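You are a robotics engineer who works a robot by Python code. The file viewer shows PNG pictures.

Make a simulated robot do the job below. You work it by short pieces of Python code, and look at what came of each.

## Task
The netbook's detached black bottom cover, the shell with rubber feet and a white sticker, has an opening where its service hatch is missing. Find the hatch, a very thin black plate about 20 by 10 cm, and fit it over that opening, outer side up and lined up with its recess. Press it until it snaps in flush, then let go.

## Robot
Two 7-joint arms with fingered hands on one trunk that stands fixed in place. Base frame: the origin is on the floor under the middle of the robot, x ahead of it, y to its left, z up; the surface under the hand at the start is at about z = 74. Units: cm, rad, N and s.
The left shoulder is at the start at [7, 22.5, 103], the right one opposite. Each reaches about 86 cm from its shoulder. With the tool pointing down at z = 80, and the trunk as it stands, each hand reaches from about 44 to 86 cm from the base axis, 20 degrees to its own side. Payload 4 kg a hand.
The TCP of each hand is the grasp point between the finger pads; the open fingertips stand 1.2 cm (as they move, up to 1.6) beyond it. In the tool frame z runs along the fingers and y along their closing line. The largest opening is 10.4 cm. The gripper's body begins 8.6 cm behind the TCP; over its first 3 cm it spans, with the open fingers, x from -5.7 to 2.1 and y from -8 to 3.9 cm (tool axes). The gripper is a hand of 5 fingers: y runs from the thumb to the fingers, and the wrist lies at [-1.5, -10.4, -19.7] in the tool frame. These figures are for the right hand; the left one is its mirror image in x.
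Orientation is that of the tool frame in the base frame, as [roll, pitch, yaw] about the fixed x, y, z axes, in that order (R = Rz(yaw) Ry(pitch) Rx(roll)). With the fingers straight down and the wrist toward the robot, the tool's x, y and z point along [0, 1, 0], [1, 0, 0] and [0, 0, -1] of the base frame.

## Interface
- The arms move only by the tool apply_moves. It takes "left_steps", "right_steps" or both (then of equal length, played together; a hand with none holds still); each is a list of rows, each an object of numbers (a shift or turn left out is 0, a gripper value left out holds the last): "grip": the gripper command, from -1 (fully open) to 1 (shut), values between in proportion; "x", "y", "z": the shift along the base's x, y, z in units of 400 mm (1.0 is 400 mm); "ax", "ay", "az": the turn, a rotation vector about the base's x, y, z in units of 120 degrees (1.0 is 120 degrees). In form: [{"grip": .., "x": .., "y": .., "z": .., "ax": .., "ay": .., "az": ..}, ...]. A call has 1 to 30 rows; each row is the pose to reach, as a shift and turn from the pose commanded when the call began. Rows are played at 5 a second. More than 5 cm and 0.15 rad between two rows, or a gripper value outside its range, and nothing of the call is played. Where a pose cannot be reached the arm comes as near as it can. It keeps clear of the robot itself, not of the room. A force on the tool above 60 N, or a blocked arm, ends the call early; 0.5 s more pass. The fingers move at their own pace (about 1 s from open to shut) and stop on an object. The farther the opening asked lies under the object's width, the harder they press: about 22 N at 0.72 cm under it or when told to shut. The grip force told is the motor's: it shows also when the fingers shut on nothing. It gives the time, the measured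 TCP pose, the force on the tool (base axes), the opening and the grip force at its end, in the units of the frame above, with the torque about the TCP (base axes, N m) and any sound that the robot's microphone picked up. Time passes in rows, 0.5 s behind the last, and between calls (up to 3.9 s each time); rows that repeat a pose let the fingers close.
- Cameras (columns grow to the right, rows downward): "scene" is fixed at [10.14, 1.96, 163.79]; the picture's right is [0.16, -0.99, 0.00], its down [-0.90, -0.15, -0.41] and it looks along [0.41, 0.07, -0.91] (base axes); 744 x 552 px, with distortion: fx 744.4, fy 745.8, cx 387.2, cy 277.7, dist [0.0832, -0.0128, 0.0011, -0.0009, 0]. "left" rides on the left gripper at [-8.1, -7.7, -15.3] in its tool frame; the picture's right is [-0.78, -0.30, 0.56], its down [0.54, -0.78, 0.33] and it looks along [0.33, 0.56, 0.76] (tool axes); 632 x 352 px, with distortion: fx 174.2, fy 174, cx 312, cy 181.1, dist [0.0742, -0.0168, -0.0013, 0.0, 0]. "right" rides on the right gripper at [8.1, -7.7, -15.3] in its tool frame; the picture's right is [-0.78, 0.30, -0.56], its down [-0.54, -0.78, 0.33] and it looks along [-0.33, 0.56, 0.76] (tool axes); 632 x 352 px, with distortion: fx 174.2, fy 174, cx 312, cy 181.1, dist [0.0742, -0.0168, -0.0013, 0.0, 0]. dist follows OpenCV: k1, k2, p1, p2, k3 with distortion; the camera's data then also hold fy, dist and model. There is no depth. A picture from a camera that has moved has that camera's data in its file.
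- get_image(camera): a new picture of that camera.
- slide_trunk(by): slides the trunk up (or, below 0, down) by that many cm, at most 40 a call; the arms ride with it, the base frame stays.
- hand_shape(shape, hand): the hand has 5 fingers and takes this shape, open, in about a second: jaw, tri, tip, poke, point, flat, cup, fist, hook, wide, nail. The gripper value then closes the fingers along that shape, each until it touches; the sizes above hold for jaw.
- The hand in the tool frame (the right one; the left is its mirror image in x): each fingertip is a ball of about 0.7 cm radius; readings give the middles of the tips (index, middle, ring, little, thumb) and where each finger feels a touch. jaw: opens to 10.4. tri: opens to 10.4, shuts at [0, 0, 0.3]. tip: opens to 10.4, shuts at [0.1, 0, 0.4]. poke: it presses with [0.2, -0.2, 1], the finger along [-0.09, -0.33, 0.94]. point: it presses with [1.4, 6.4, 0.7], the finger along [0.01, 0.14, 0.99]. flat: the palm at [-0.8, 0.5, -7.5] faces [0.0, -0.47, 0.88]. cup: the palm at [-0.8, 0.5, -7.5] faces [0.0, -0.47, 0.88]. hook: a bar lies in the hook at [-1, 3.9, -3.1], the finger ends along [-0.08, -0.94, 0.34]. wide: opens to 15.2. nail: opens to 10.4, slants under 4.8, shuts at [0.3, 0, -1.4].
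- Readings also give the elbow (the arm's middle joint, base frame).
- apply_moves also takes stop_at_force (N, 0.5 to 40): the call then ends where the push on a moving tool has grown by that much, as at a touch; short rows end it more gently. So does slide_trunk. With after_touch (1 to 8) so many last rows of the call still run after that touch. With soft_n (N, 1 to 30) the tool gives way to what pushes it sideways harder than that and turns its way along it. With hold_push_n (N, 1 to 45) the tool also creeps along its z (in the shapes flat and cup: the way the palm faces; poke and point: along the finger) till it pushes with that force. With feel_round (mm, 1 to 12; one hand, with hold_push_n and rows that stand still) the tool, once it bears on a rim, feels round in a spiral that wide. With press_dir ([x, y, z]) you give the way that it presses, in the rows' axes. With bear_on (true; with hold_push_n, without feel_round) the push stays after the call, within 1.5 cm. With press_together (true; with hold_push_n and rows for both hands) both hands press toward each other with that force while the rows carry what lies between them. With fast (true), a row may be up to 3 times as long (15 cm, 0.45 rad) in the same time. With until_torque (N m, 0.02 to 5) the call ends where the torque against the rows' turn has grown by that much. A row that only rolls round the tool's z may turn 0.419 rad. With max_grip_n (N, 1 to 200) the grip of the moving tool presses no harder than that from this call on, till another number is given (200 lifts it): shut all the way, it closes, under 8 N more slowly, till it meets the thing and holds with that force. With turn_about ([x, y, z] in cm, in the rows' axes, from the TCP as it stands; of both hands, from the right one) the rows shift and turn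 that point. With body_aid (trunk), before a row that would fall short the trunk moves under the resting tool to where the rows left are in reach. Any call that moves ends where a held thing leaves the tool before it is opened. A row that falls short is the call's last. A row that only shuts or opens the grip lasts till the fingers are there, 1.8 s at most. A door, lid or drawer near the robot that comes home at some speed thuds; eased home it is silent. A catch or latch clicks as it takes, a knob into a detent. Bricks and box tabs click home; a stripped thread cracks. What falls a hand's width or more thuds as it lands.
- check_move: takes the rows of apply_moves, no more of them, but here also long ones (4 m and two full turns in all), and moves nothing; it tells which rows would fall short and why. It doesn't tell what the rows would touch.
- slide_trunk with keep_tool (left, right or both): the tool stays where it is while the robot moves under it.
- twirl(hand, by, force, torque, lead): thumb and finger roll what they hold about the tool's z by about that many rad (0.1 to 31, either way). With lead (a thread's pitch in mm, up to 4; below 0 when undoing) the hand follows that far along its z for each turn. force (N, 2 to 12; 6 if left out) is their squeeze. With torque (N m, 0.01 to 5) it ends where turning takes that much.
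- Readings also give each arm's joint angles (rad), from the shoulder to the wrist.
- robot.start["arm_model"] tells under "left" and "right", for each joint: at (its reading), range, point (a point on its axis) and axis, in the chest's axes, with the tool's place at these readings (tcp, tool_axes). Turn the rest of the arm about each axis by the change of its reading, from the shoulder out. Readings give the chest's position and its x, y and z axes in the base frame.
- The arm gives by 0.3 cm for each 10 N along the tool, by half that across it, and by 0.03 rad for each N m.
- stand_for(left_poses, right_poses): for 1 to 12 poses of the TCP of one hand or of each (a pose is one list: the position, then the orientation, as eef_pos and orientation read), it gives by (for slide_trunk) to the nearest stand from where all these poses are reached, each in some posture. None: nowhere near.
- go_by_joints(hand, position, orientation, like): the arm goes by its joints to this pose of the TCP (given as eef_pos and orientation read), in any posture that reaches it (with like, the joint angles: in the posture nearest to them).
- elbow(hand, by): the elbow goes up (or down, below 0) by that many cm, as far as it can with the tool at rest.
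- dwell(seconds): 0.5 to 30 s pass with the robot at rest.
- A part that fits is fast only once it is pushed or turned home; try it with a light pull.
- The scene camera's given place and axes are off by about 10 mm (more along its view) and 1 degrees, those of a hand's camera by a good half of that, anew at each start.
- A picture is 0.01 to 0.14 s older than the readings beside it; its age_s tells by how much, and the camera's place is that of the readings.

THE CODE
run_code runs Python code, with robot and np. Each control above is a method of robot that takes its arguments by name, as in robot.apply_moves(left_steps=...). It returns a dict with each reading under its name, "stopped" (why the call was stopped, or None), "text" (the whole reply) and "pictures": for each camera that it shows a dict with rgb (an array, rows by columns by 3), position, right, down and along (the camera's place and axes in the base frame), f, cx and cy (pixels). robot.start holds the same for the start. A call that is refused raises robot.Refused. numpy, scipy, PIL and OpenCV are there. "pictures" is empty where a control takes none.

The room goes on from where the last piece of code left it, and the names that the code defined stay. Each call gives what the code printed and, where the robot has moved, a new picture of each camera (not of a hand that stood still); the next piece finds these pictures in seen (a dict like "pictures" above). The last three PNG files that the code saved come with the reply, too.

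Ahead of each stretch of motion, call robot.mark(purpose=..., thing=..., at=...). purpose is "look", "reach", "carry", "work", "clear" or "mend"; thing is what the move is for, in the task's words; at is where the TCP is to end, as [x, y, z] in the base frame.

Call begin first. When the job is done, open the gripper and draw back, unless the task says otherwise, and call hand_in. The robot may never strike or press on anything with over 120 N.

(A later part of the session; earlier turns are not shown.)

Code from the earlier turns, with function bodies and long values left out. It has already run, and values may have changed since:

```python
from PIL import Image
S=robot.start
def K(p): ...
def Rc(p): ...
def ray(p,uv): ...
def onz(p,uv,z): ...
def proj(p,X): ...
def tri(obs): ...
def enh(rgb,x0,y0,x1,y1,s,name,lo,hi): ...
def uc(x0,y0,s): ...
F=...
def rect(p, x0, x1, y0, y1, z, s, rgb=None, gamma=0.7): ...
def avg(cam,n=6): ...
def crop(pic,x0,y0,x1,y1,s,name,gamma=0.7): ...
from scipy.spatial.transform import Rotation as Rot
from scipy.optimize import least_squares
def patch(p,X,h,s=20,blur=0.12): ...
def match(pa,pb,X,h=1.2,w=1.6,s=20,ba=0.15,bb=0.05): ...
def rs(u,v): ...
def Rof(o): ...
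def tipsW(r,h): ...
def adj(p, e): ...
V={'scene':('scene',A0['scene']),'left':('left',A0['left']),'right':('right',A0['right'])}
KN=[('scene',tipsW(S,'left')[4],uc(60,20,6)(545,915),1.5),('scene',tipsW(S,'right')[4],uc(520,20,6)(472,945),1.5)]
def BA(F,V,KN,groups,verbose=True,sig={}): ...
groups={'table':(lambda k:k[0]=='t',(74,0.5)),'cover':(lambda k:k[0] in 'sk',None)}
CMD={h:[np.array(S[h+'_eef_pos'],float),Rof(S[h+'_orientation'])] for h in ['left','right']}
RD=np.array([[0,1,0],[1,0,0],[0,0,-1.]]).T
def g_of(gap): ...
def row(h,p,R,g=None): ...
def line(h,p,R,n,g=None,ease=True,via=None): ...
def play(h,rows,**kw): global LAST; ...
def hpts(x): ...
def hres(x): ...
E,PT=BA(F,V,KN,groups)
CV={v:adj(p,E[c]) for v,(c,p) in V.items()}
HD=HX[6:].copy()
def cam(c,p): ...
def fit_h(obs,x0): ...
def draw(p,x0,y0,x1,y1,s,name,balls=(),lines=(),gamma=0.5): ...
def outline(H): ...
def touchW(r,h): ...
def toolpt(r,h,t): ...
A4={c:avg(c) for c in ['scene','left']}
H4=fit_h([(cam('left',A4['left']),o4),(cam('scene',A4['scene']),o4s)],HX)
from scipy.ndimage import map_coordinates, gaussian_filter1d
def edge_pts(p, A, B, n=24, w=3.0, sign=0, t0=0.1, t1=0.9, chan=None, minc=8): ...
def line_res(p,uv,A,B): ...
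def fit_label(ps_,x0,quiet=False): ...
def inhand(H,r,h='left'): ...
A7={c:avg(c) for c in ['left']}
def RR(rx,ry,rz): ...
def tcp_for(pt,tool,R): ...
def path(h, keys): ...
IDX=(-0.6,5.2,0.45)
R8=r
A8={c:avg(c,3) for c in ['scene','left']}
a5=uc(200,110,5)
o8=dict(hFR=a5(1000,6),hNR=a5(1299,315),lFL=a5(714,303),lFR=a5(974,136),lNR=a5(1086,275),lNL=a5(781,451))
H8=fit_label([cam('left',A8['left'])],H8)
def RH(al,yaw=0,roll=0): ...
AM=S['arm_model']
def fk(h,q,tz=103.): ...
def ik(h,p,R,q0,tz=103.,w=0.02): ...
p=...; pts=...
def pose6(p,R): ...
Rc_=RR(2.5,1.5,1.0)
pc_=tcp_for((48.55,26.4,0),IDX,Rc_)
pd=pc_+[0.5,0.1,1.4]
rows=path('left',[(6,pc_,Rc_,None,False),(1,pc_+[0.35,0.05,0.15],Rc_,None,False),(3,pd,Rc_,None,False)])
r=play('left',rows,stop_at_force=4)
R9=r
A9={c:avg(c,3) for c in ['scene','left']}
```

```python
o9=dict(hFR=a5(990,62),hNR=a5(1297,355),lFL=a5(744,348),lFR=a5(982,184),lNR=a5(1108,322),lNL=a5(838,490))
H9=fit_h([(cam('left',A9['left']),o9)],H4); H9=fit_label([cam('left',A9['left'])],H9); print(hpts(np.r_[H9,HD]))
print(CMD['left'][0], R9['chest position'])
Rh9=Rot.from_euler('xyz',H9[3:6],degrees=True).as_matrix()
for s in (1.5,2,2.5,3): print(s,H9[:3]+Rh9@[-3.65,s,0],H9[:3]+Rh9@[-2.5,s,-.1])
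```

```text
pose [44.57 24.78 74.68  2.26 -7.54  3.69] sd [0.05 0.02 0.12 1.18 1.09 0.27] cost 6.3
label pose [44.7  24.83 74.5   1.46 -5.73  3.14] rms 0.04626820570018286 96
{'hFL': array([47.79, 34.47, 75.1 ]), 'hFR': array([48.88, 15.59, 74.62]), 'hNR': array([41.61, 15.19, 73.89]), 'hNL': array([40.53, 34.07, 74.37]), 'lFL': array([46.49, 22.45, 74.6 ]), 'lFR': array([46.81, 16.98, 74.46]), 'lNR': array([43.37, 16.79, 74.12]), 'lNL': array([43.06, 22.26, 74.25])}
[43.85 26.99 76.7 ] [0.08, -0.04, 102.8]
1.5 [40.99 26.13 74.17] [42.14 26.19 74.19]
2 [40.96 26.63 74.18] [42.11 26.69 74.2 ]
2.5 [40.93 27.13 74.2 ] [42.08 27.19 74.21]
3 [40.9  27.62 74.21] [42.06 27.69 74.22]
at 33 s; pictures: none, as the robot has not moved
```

```python
from scipy.interpolate import PchipInterpolator as PC
def swing(n=20):
    al=[91.5,75,60,45,30,12,-3]
    X=[43.85,43.6,43.1,42.4,41.8,41.5,41.4]; Z=[76.7,76.2,75.5,74.9,74.5,74.3,74.3]; Y=[26.99,27.2,27.3,27.3,27.25,27.2,27.2]
    YW=[1,-8,-13,-13,-8,0,3]; RL=[2.5,2.2,2,1.8,1.6,1.5,1.5]; GP=[9.0,9.0,9.0,8.3,7.0,5.0,3.2]
    f=PC(al[::-1],np.array([X,Y,Z,YW,RL,GP]).T[::-1]); out=[]
    t=np.arange(1,n+1)/n; s=0.45*t+0.55*(1-np.cos(np.pi*t))/2
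    for a in 91.5+(-3-91.5)*s:
        v=f(a); out.append((v[:3],RH(a,v[3],v[4]),v[5],a))
    return out
SW=swing(); q=np.array(R9['left_joint angles'])
for p,R,g,a in SW:
    q,e=ik('left',p,R,q,102.8); hg=g/2+.7
    print(round(a),p,'idx',p+R@[-.6,hg,.4],'thumb',p+R@[0,-hg,.3],q,round(e,2))
rows=[row('left',p,R,g_of(g)) for p,R,g,a in SW]
print(robot.check_move(left_steps=rows)['text'])
```

```text
89 [43.83 27.03 76.64] idx [49.03 26.39 76.3 ] thumb [38.64 27.1  76.26] [ 0.47  1.17 -0.61  2.39  0.68 -1.41  0.96] 0.0
86 [43.8  27.07 76.56] idx [48.98 26.25 76.5 ] thumb [38.64 27.32 75.9 ] [ 0.42  1.21 -0.61  2.41  0.63 -1.32  0.97] 0.0
82 [43.74 27.12 76.45] idx [48.88 26.1  76.73] thumb [38.65 27.57 75.46] [ 0.35  1.27 -0.6   2.43  0.55 -1.2   1.  ] 0.0
78 [43.66 27.17 76.31] idx [48.72 25.95 76.97] thumb [38.68 27.81 74.94] [ 0.27  1.34 -0.6   2.45  0.44 -1.07  1.06] 0.0
73 [43.56 27.22 76.13] idx [48.5  25.81 77.22] thumb [38.73 28.03 74.35] [ 0.18  1.42 -0.6   2.47  0.28 -0.93  1.17] 0.0
68 [43.4  27.26 75.89] idx [48.16 25.66 77.44] thumb [38.79 28.25 73.67] [ 0.09  1.49 -0.62  2.46  0.03 -0.8   1.35] 0.0
62 [43.19 27.3  75.61] idx [47.72 25.58 77.64] thumb [38.86 28.38 72.94] [ 0.01  1.53 -0.66  2.45 -0.29 -0.73  1.59] 0.0
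57 [42.95 27.3  75.35] idx [47.22 25.61 77.85] thumb [38.93 28.34 72.25] [-0.06  1.54 -0.7   2.43 -0.61 -0.75  1.82] 0.0
50 [42.66 27.3  75.1 ] idx [46.52 25.7  77.96] thumb [39.09 28.24 71.67] [-0.12  1.52 -0.74  2.4  -0.89 -0.8   2.  ] 0.0
44 [42.37 27.3  74.88] idx [45.77 25.8  78.03] thumb [39.32 28.12 71.21] [-0.17  1.48 -0.77  2.35 -1.13 -0.87  2.13] 0.0
38 [42.09 27.28 74.69] idx [45.03 25.97 78.03] thumb [39.57 27.91 70.89] [-0.2   1.41 -0.79  2.3  -1.31 -0.96  2.2 ] 0.0
32 [41.85 27.26 74.54] idx [44.33 26.17 77.95] thumb [39.87 27.67 70.73] [-0.23  1.32 -0.82  2.25 -1.44 -1.05  2.22] 0.0
26 [41.71 27.24 74.44] idx [43.74 26.32 77.84] thumb [40.24 27.5  70.71] [-0.23  1.23 -0.83  2.19 -1.56 -1.13  2.24] 0.0
20 [41.61 27.22 74.36] idx [43.23 26.43 77.66] thumb [40.61 27.37 70.8 ] [-0.23  1.15 -0.85  2.13 -1.67 -1.21  2.25] 0.0
15 [41.53 27.2  74.31] idx [42.8  26.5  77.46] thumb [40.94 27.3  70.96] [-0.22  1.07 -0.86  2.06 -1.76 -1.27  2.26] 0.0
10 [41.49 27.2  74.3 ] idx [42.45 26.53 77.27] thumb [41.21 27.28 71.19] [-0.21  1.01 -0.87  2.   -1.84 -1.33  2.29] 0.0
6 [41.45 27.2  74.3 ] idx [42.17 26.55 77.08] thumb [41.44 27.27 71.42] [-0.19  0.97 -0.87  1.94 -1.91 -1.38  2.31] 0.0
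3 [41.42 27.2  74.3 ] idx [41.96 26.55 76.9 ] thumb [41.6  27.28 71.65] [-0.17  0.93 -0.88  1.88 -1.96 -1.43  2.33] 0.0
-1 [41.41 27.2  74.3 ] idx [41.82 26.55 76.74] thumb [41.73 27.28 71.85] [-0.16  0.9  -0.88  1.83 -2.01 -1.47  2.35] 0.0
-3 [41.4 27.2 74.3] idx [41.71 26.56 76.6 ] thumb [41.82 27.28 72.02] [-0.14  0.88 -0.89  1.79 -2.04 -1.5   2.37] 0.0
every row is in reach
left fingertips at the last pose, as now bent (base frame): [[41.7, 26.4, 79.6], [41.6, 28.1, 79.6], [41.1, 29.6, 79.6], [39.4, 31.2, 79.6], [42.1, 27.3, 69.1]]
at 33 s; pictures: scene
```

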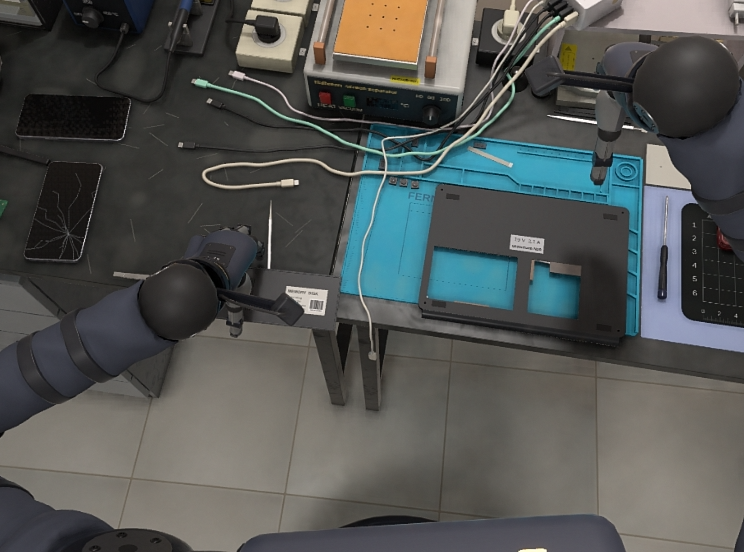

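```python
robot.mark(purpose='reach',thing='service hatch',at=[41.4,27.2,74.3])
r=play('left',rows); R10=r
print(tipsW(r,'left'))
A10={c:avg(c,3) for c in ['scene','left']}
draw(cam('left',A10['left']),200,60,520,330,4.5,'a.png',[(T,.7,(255,0,0)) for T in tipsW(R10,'left')],[(outline(H9),(0,255,0))])
draw(cam('scene',A10['scene']),100,220,370,400,5,'b.png',[(T,.7,(255,0,0)) for T in tipsW(R10,'left')],[(outline(H9),(0,255,0))])
```

```text
time: 37.8
left_eef_pos: [41.49, 27.18, 74.34]
left_orientation: [1.517, -0.025, 1.625]
left_ft_force: [-0.2, -0.1, -0.3]
left_moment: [0.01, -0.01, 0.0]
left_finger_gap: 3.26
left_finger_force: 0.1
left_shape: jaw
left_fingertips: [[-0.65, 2.22, 0.41], [1.1, 2.24, 0.29], [2.69, 2.4, 0.04], [4.25, 2.6, -1.14], [-0.01, -2.32, 0.29]]
left_joint angles: [-0.183, 0.85, -0.817, 1.791, -2.073, -1.464, 2.395]
left_elbow: [4.01, 46.37, 80.29]
left joints allow a turn about the tool's z of: [2.094, -1.047]
[[41.82 26.49 76.56]
 [41.6  28.23 76.62]
 [41.26 29.8  76.81]
 [39.99 31.29 76.98]
 [41.9  27.25 72.04]]
at 38 s; pictures: scene, left, a.png, b.png
```

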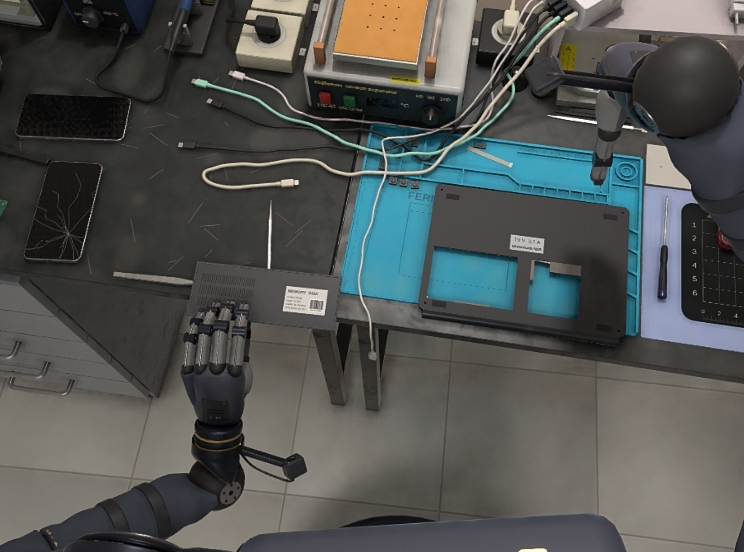

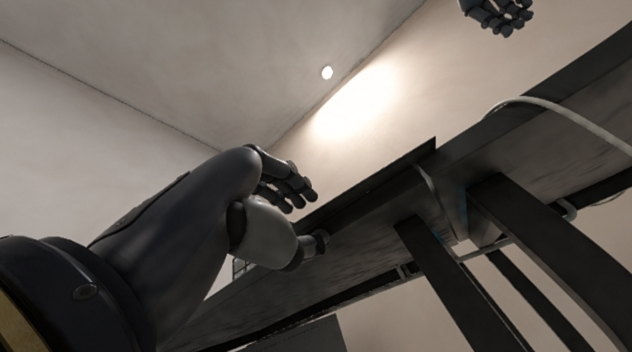

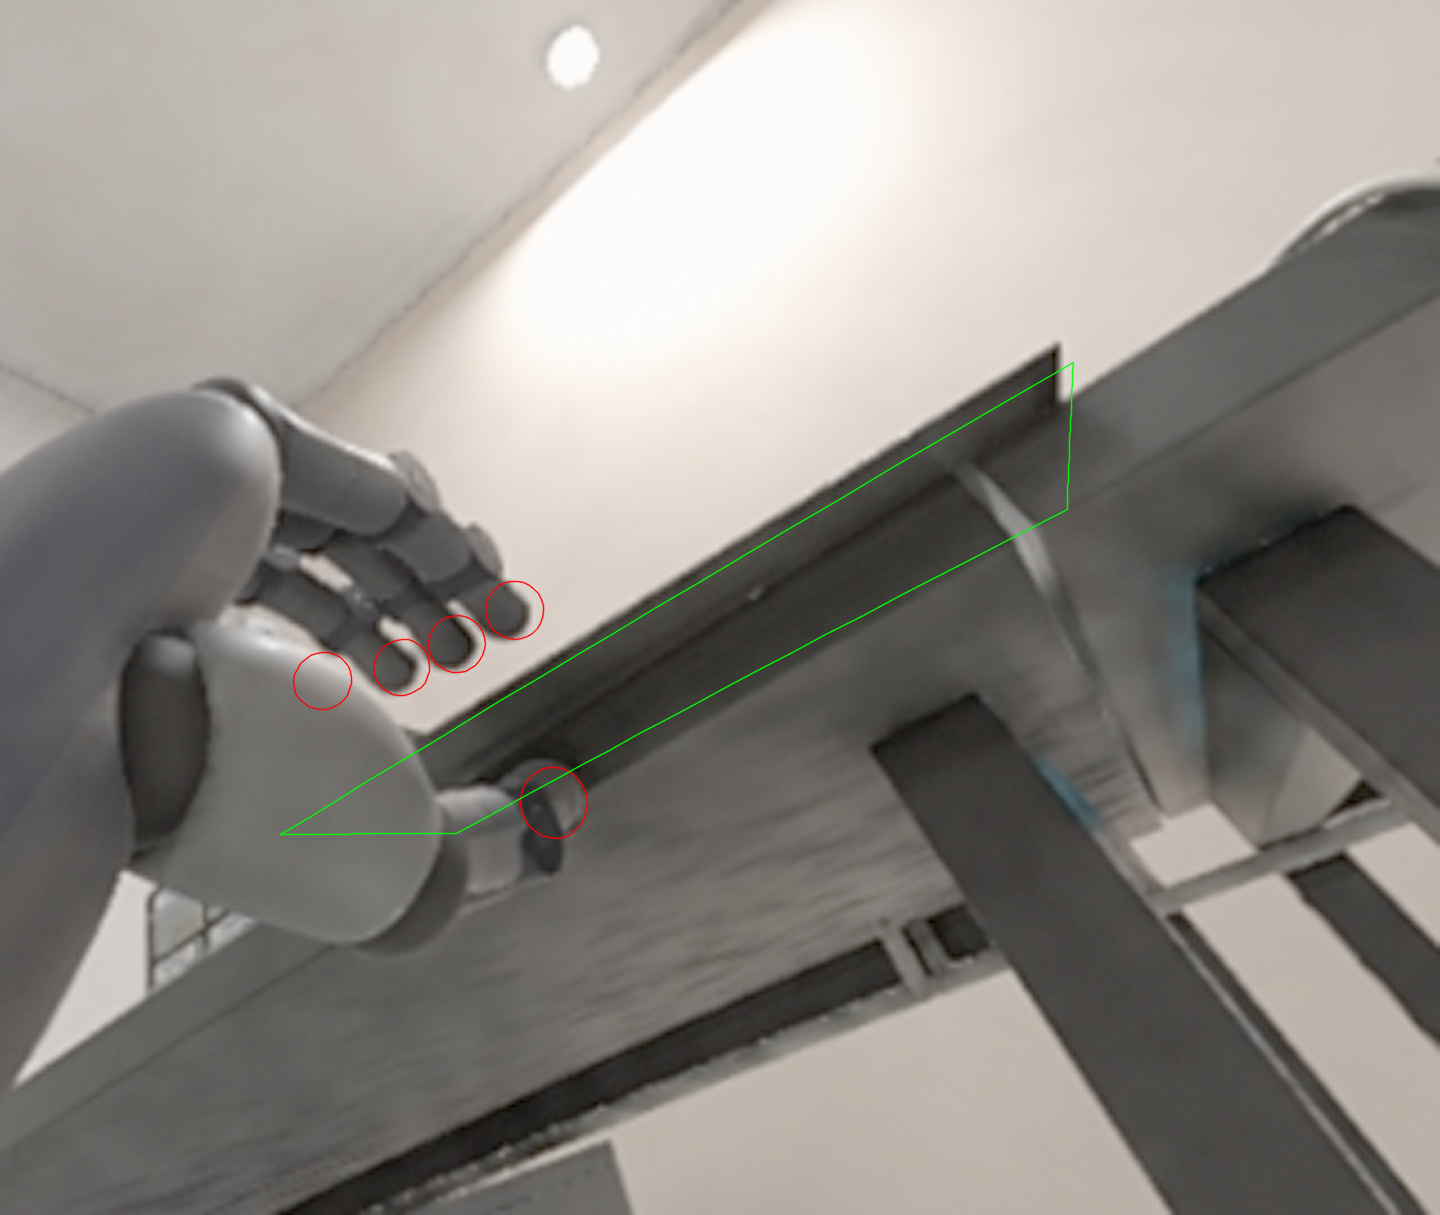

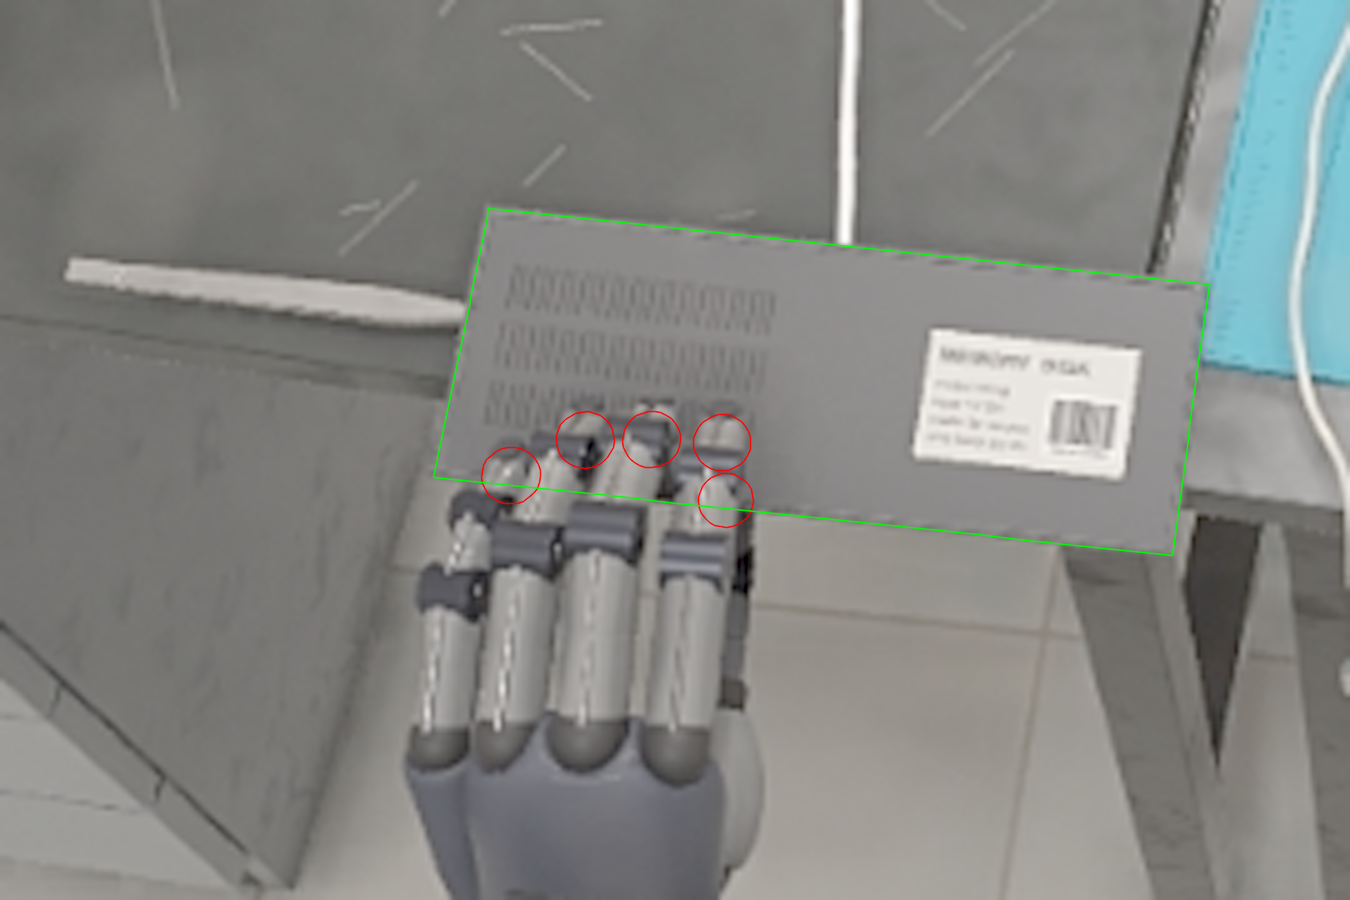

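```python
a45=uc(200,60,4.5); s5=uc(100,220,5)
V['left9']=('left',A9['left']); V['left10']=('left',A10['left']); V['scene10']=('scene',A10['scene'])
F['9NR']=dict(left9=o9['hNR'],left10=a45(1060,343),scene10=s5(1173,557))
for k,uv in dict(hFR=s5(1210,284),lFL=s5(929,328),lFR=s5(1142,349),lNR=s5(1122,480),lNL=s5(913,458)).items(): F['9'+k]=dict(left9=o9[k],scene10=uv)
T10=tipsW(R10,'left')
KN2=KN+[('left10',T10[0],a45(506,617),1.2),('left10',T10[1],a45(451,645),1.2),('left10',T10[2],a45(395,669),1.2),('left10',T10[4],a45(551,791),1.5),
 ('scene10',T10[0],s5(724,428),1.2),('scene10',T10[1],s5(653,424),1.2),('scene10',T10[2],s5(583,425),1.2)]
E2,PT2=BA(F,V,KN2,groups,verbose=False); print(E,E2)
for k in ['9NR','9hFR','9lNL','sFL','sNL','sNR','w1FL','w2FR','w2NR','dot','tC1']: print(k,PT2[k],PT.get(k),[(v,(proj(adj(V[v][1],E2[V[v][0]]),PT2[k])[0]-uv).round(1).tolist()) for v,uv in F[k].items()])
for v,X,uv,s in KN2: print(v,proj(adj(V[v][1],E2[V[v][0]]),X)[0]-uv)
```

```text
{'scene': array([-0.65,  0.08,  0.63, -0.02, -0.29,  0.09]), 'left': array([-0.2 , -0.44,  0.99, -0.57,  0.  ,  0.19]), 'right': array([-0.14,  0.11,  0.21, -0.01, -0.32, -0.22])} {'scene': array([-0.58,  0.08,  0.56, -0.06, -0.29,  0.03]), 'left': array([-0.11, -0.43,  0.9 , -0.62, -0.02,  0.15]), 'right': array([-0.09,  0.17,  0.2 , -0.01, -0.33, -0.3 ])}
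9NR [41.44 15.05 74.14] None [('left9', [-0.2, 0.2]), ('left10', [0.2, -0.3]), ('scene10', [-0.1, -0.3])]
9hFR [48.78 15.46 74.72] None [('left9', [0.0, 0.0]), ('scene10', [-0.0, -0.1])]
9lNL [42.49 21.85 75.46] None [('left9', [-0.0, 0.0]), ('scene10', [0.0, 0.0])]
sFL [63.68  4.39 75.16] [63.75  4.46 75.15] [('scene', [-0.1, -0.3]), ('right', [-0.2, -0.1]), ('left', [0.3, -0.1]), ('left1', [0.1, 0.1])]
sNL [46.77  4.26 75.15] [46.84  4.35 75.15] [('scene', [-0.2, -0.7]), ('right', [-0.1, -0.1]), ('left', [0.6, -0.3]), ('left1', [-0.0, 0.3])]
sNR [ 46.93 -20.06  75.16] [ 46.96 -19.96  75.16] [('scene', [-0.1, 0.4]), ('right', [0.1, -0.3])]
w1FL [54.95  4.17 75.14] [55.02  4.25 75.13] [('scene', [0.2, -0.1]), ('right', [-0.0, -0.1]), ('left', [-0.2, 0.5]), ('left1', [0.2, -0.1])]
w2FR [ 55.04 -15.    75.5 ] [ 55.09 -14.92  75.49] [('scene', [-0.1, 0.0]), ('right', [0.1, 0.0])]
w2NR [ 47.65 -15.03  75.23] [ 47.69 -14.94  75.21] [('scene', [0.3, -0.0]), ('right', [-0.3, -0.1])]
dot [47.64  4.04 74.98] [47.71  4.13 74.97] [('scene', [0.0, 0.3]), ('right', [-0.1, 0.1]), ('left', [-0.1, -0.5])]
tC1 [53.34 35.8  74.05] [53.44 35.88 74.05] [('scene', [0.2, -0.1]), ('left', [0.0, -0.1]), ('left1', [-0.1, 0.4])]
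scene [-0.22 -1.38]
scene [-0.17  0.4 ]
scene1 [-1.88 -1.3 ]
left10 [ 1.08 -1.9 ]
left10 [ 0.53 -0.68]
left10 [ 0.81 -0.87]
left10 [-0.48  1.87]
scene10 [-0.91  2.11]
scene10 [-0.84  2.24]
scene10 [-0.15  2.13]
at 38 s; pictures: none, as the robot has not moved
```

```python
E=E2; PT=PT2; KN=KN2
RP=RH(-3,3,1.5); p=np.array([41.75,27.2,74.42])
robot.mark(purpose='reach',thing='service hatch',at=p.tolist())
rows=path('left',[(2,p,RP,2.0,False),(3,p,RP,0.5,False)])+[row('left',p,RP,1.0)]*3
r=play('left',rows,max_grip_n=12); R11=r
print(tipsW(r,'left'))
A11={c:avg(c,3) for c in ['scene','left']}
draw(cam('left',A11['left']),200,60,520,330,4.5,'a.png',[(T,.7,(255,0,0)) for T in tipsW(R11,'left')],[(outline(H9),(0,255,0))])
draw(cam('scene',A11['scene']),100,220,370,400,5,'b.png',[(T,.7,(255,0,0)) for T in tipsW(R11,'left')],[(outline(H9),(0,255,0))])
```

```text
time: 41.5
left_eef_pos: [41.82, 27.13, 74.37]
left_orientation: [1.52, -0.025, 1.623]
left_ft_force: [0.0, -0.1, 0.2]
left_mean force: [-0.12, -0.25, 0.05]
left_moment: [0.03, 0.02, -0.02]
left_finger_gap: 0.63
left_finger_force: 11.6
left_shape: jaw
left_fingertips: [[-0.58, 0.78, 0.24], [1.12, 0.89, 0.16], [2.7, 0.79, 0.05], [4.32, 0.79, -1.16], [-0.07, -0.38, 0.05]]
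left_touch: [[-0.6, 0.32, 0.35], [1.1, 0.29, 0.24], [2.68, 0.23, 0.03], [4.22, 0.22, -1.21], [-0.09, 0.21, 0.12]]
left_joint angles: [-0.176, 0.848, -0.815, 1.792, -2.07, -1.456, 2.391]
left_elbow: [4.42, 46.34, 80.52]
left joints allow a turn about the tool's z of: [2.094, -1.047]
[[42.05 26.54 75.15]
 [41.88 28.23 75.29]
 [41.69 29.81 75.23]
 [40.4  31.36 75.21]
 [41.89 27.07 73.99]]
at 41 s; pictures: scene, left, a.png, b.png
```

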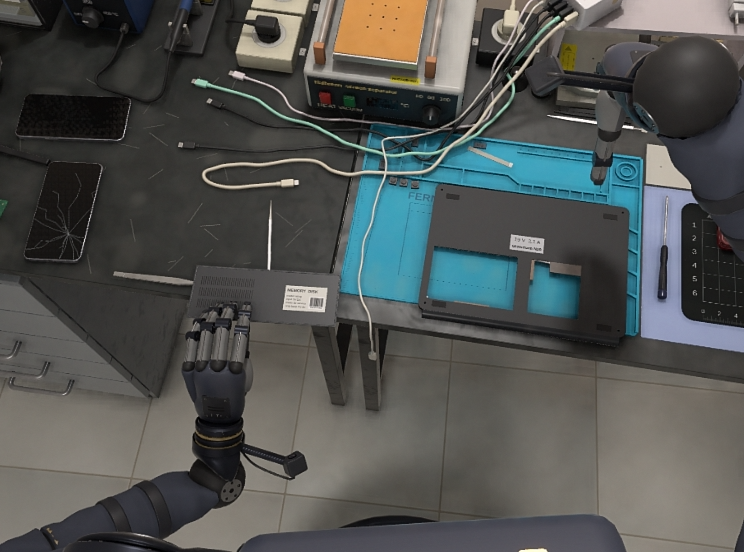

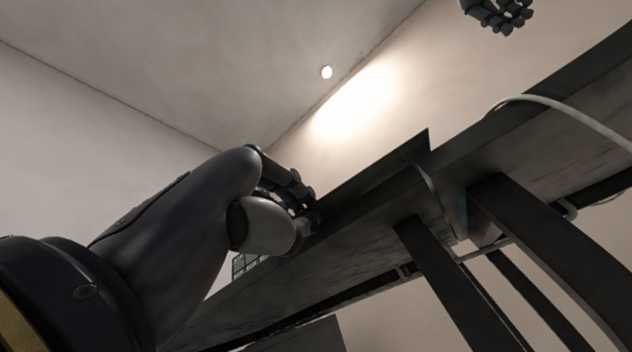

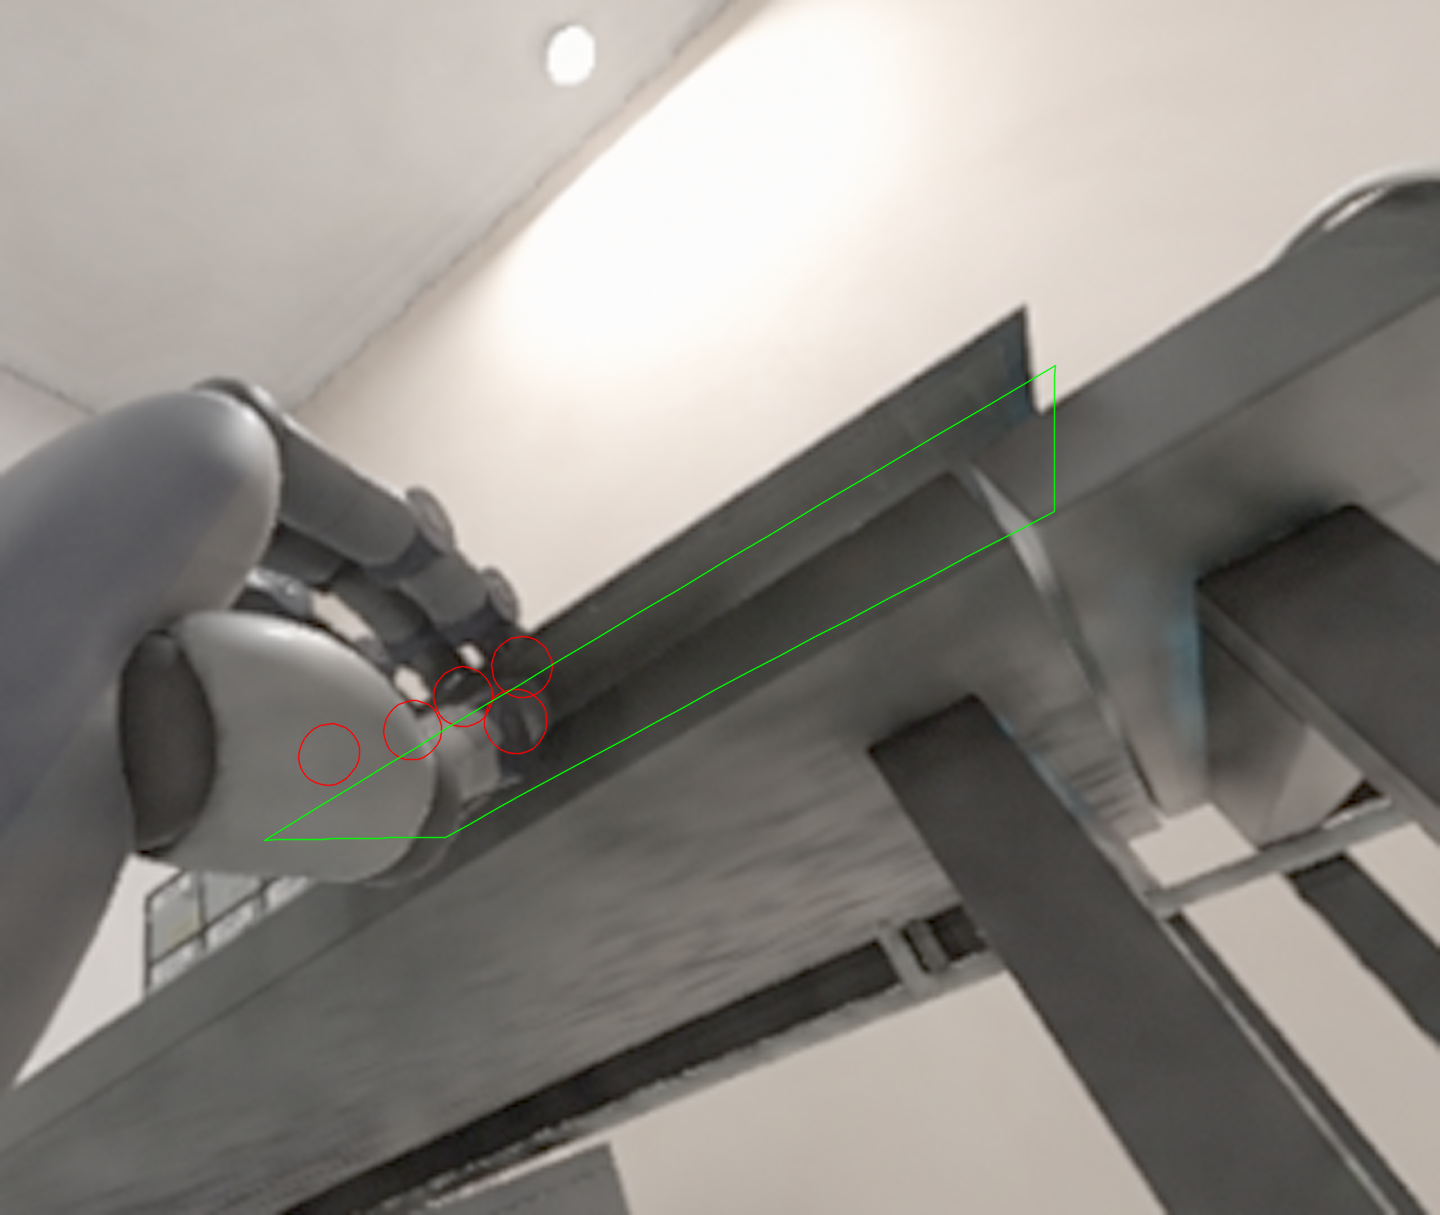

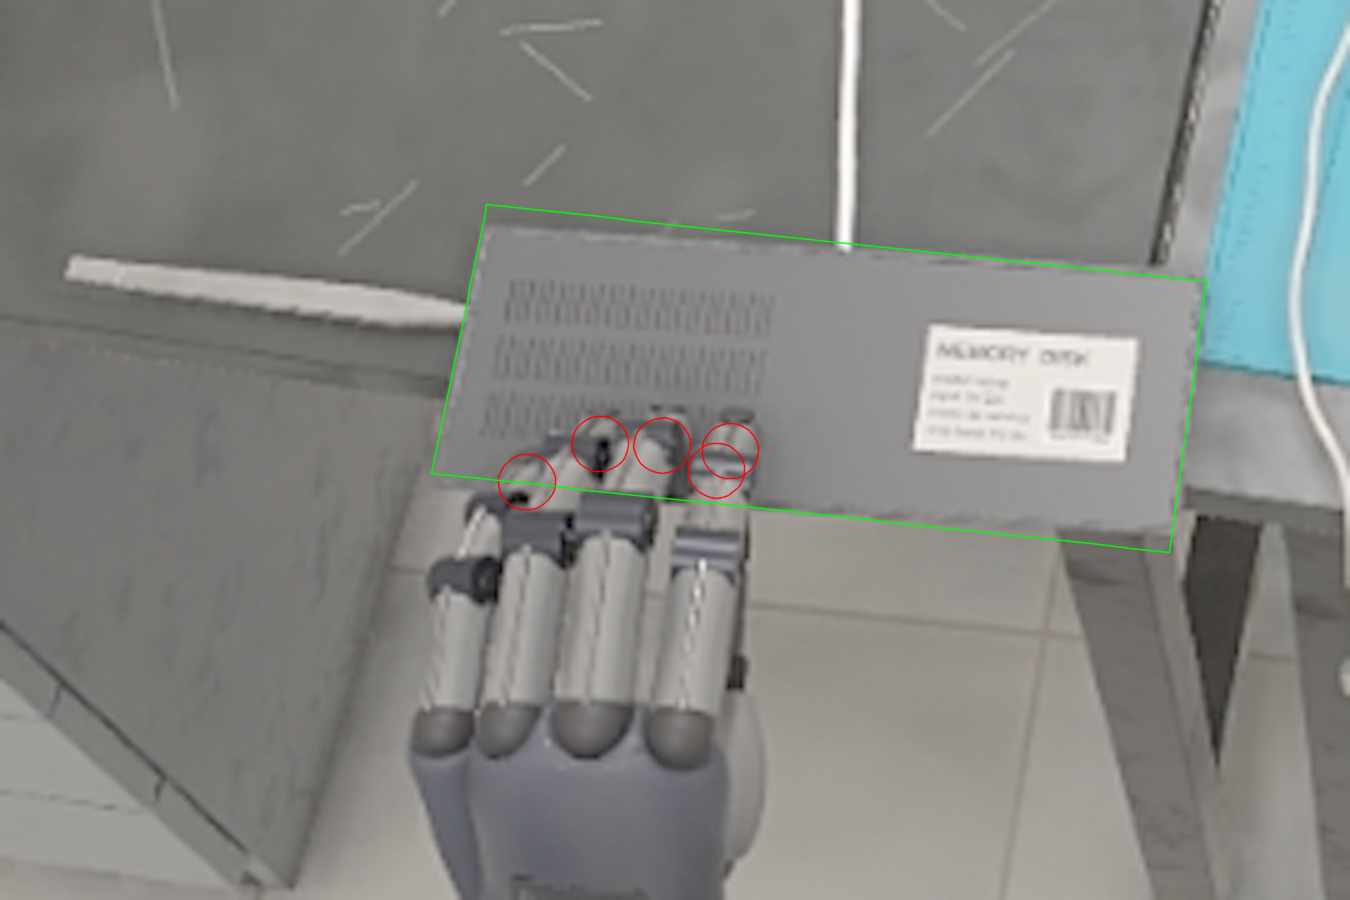

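```python
o11s=dict(hFR=s5(1203,266),hNR=s5(1174,533),hFL=s5(481,222),hNL=s5(430,481),lFL=s5(929,323),lFR=s5(1139,338),lNR=s5(1125,461),lNL=s5(912,449))
o11=dict(hNR=a45(1026,305))
def f(x):
    Hh=hpts(np.r_[x,HD]); pl_=cam('left',A11['left']); ps_=cam('scene',A11['scene'])
    r=[(proj(ps_,Hh[k])[0]-uv)/(0.25 if k[0]=='l' else 0.6) for k,uv in o11s.items()]+[(proj(pl_,Hh['hNR'])[0]-o11['hNR'])/.4]
    r.append(line_res(pl_,np.array([a45(800,452),a45(560,617)]),Hh['hNR'],Hh['hNL'])/.4); r.append(line_res(pl_,np.array([a45(1036,408)]),Hh['hNR'],Hh['hFR'])/.4)
    return np.concatenate(r)
so=least_squares(f,H9); H11=so.x; print(H11,so.cost,np.sqrt(np.diag(np.linalg.inv(so.jac.T@so.jac))))
def rel(H,p,R):
    Rh=Rot.from_euler('xyz',H[3:6],degrees=True).as_matrix(); return R.T@(H[:3]-p), R.T@Rh
IH=rel(H11,CMD['left'][0],CMD['left'][1]); print(IH[0],Rot.from_matrix(RH(0)@IH[1]).as_euler('xyz',degrees=True))
def hand_for(c,rpy):
    R=Rot.from_euler('xyz',rpy,degrees=True).as_matrix()@IH[1].T; return np.array(c)-R@IH[0],R
pH,RHv=hand_for((51.0,-5.4,80.3),(0,22,0.3)); print(pH,Rot.from_matrix(RHv@RH(0).T).as_euler('xyz',degrees=True))
p0=CMD['left'][0]
rows=line('left',pH,RHv,22,via=[p0+[0,0,13],pH+[-3,14,3]])
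q=np.array(R11['left_joint angles'])
for e in rows:
    p=p0+40*np.array([e['x'],e['y'],e['z']]); R=Rot.from_rotvec(np.array([e['ax'],e['ay'],e['az']])*np.radians(120)).as_matrix()@CMD['left'][1]
    q,er=ik('left',p,R,q,102.8); print(p,'far',p+R@(IH[0]+IH[1]@[3.65,-9.5,0]),'thumb base',p+R@[0,-6.8,-7],'elbow',fk('left',q,102.8)[2][3],round(er,2))
print(robot.check_move(left_steps=rows)['text'])
```

```text
[44.46 24.63 75.08 -0.87 -2.01  4.93] 25.008922251544448 [0.02 0.01 0.05 0.25 0.81 0.16]
[-2.69  0.59  2.61] [-2.27  1.04  1.98]
[48.47 -2.62 80.75] [ 1.5  21.02 -1.86]
[41.75 27.2  74.62] far [48.9  15.48 75.53] thumb base [35.1  27.04 67.48] elbow [ 4.24 46.52 80.22] 0.0
[41.75 27.18 75.19] far [48.9  15.45 76.06] thumb base [35.06 27.03 68.09] elbow [ 4.18 46.84 80.57] 0.0
[41.77 27.1  76.08] far [48.9  15.36 76.88] thumb base [35.   26.97 69.05] elbow [ 4.1  47.31 81.1 ] 0.0
[41.82 26.91 77.21] far [48.93 15.15 77.9 ] thumb base [34.95 26.79 70.28] elbow [ 4.05 47.84 81.73] 0.0
[41.91 26.52 78.47] far [48.99 14.74 79.04] thumb base [34.91 26.43 71.66] elbow [ 4.04 48.32 82.33] 0.0
[42.06 25.88 79.75] far [49.1  14.06 80.17] thumb base [34.92 25.81 73.09] elbow [ 4.08 48.66 82.76] 0.0
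[42.28 24.91 80.95] far [49.28 13.06 81.21] thumb base [34.99 24.88 74.47] elbow [ 4.19 48.75 82.85] 0.0
[42.59 23.59 81.98] far [49.53 11.7  82.06] thumb base [35.13 23.59 75.69] elbow [ 4.37 48.48 82.48] 0.0
[42.98 21.9  82.78] far [49.85  9.97 82.67] thumb base [35.35 21.94 76.7 ] elbow [ 4.64 47.78 81.58] 0.0
[43.45 19.86 83.32] far [50.25  7.9  83.01] thumb base [35.64 19.95 77.46] elbow [ 5.03 46.58 80.2 ] 0.0
[43.98 17.54 83.59] far [50.7   5.54 83.08] thumb base [36.   17.67 77.97] elbow [ 5.58 44.88 78.48] 0.0
[44.56 15.01 83.61] far [51.19  2.97 82.91] thumb base [36.42 15.18 78.24] elbow [ 6.26 42.74 76.65] 0.0
[45.16 12.35 83.44] far [51.69  0.27 82.55] thumb base [36.87 12.57 78.3 ] elbow [ 7.03 40.3  74.93] 0.0
[45.76  9.69 83.12] far [52.2  -2.43 82.05] thumb base [37.33  9.95 78.22] elbow [ 7.83 37.74 73.46] 0.0
[46.34  7.1  82.71] far [52.68 -5.04 81.48] thumb base [37.78  7.41 78.03] elbow [ 8.6  35.21 72.32] 0.0
[46.87  4.7  82.27] far [53.13 -7.47 80.89] thumb base [38.21  5.05 77.8 ] elbow [ 9.29 32.85 71.48] 0.0
[47.35  2.56 81.85] far [53.52 -9.64 80.34] thumb base [38.59  2.94 77.56] elbow [ 9.89 30.76 70.92] 0.0
[47.74  0.74 81.47] far [ 53.85 -11.48  79.85] thumb base [38.91  1.16 77.34] elbow [10.39 29.01 70.57] 0.0
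[48.06 -0.71 81.16] far [ 54.1  -12.95  79.45] thumb base [39.17 -0.27 77.16] elbow [10.77 27.62 70.36] 0.0
[48.29 -1.76 80.93] far [ 54.29 -14.02  79.17] thumb base [39.36 -1.31 77.02] elbow [11.05 26.62 70.26] 0.0
[48.42 -2.4  80.8 ] far [ 54.4  -14.67  78.99] thumb base [39.47 -1.94 76.94] elbow [11.21 26.02 70.21] 0.0
[48.47 -2.62 80.75] far [ 54.43 -14.88  78.93] thumb base [39.51 -2.15 76.92] elbow [11.27 25.82 70.19] 0.0
every row is in reach
left fingertips at the last pose, as now bent (base frame): [[49.1, -3.4, 81.4], [49.1, -1.7, 81.6], [49.0, -0.1, 81.6], [47.9, 1.6, 82.1], [48.5, -2.8, 80.4]]
at 41 s; pictures: scene
```

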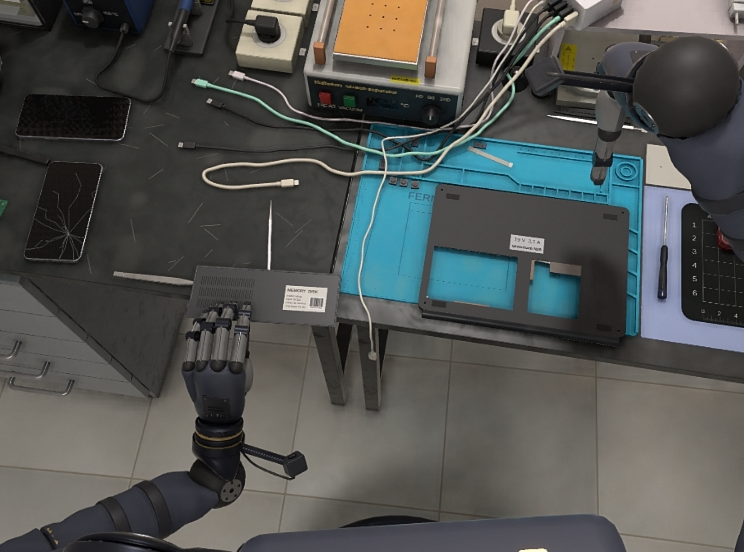

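```python
robot.mark(purpose='carry',thing='service hatch',at=pH.tolist())
r=play('left',rows); R12=r
A12={c:avg(c,4) for c in ['scene','left','right']}
crop(A12['scene'],390,190,650,380,5,'a.png',0.6)
crop(A12['left'],220,90,500,290,5,'b.png',0.5)
crop(A12['right'],50,160,320,352,5,'c.png',0.6)
```

```text
time: 46.2
left_eef_pos: [48.59, -2.59, 80.76]
left_orientation: [1.938, -0.028, 1.529]
left_ft_force: [-0.4, 0.2, -0.4]
left_moment: [0.01, -0.01, 0.0]
left_finger_gap: 0.31
left_finger_force: 11.8
left_shape: jaw
left_fingertips: [[-0.58, 0.78, 0.24], [1.07, 0.66, 0.25], [2.68, 0.73, -0.01], [4.38, 0.52, -1.22], [-0.07, -0.38, 0.05]]
left_touch: [[-0.64, 0.26, 0.27], [1.13, 0.2, 0.21], [2.66, 0.07, 0.04], [4.21, 0.17, -1.37], [0.04, 0.07, 0.2]]
left_joint angles: [0.084, 0.143, -0.986, 1.972, -1.529, -0.941, 1.339]
left_elbow: [11.03, 25.44, 70.49]
left joints allow a turn about the tool's z of: [4.538, -0.698]
at 46 s; pictures: scene, left, a.png, b.png, c.png
```

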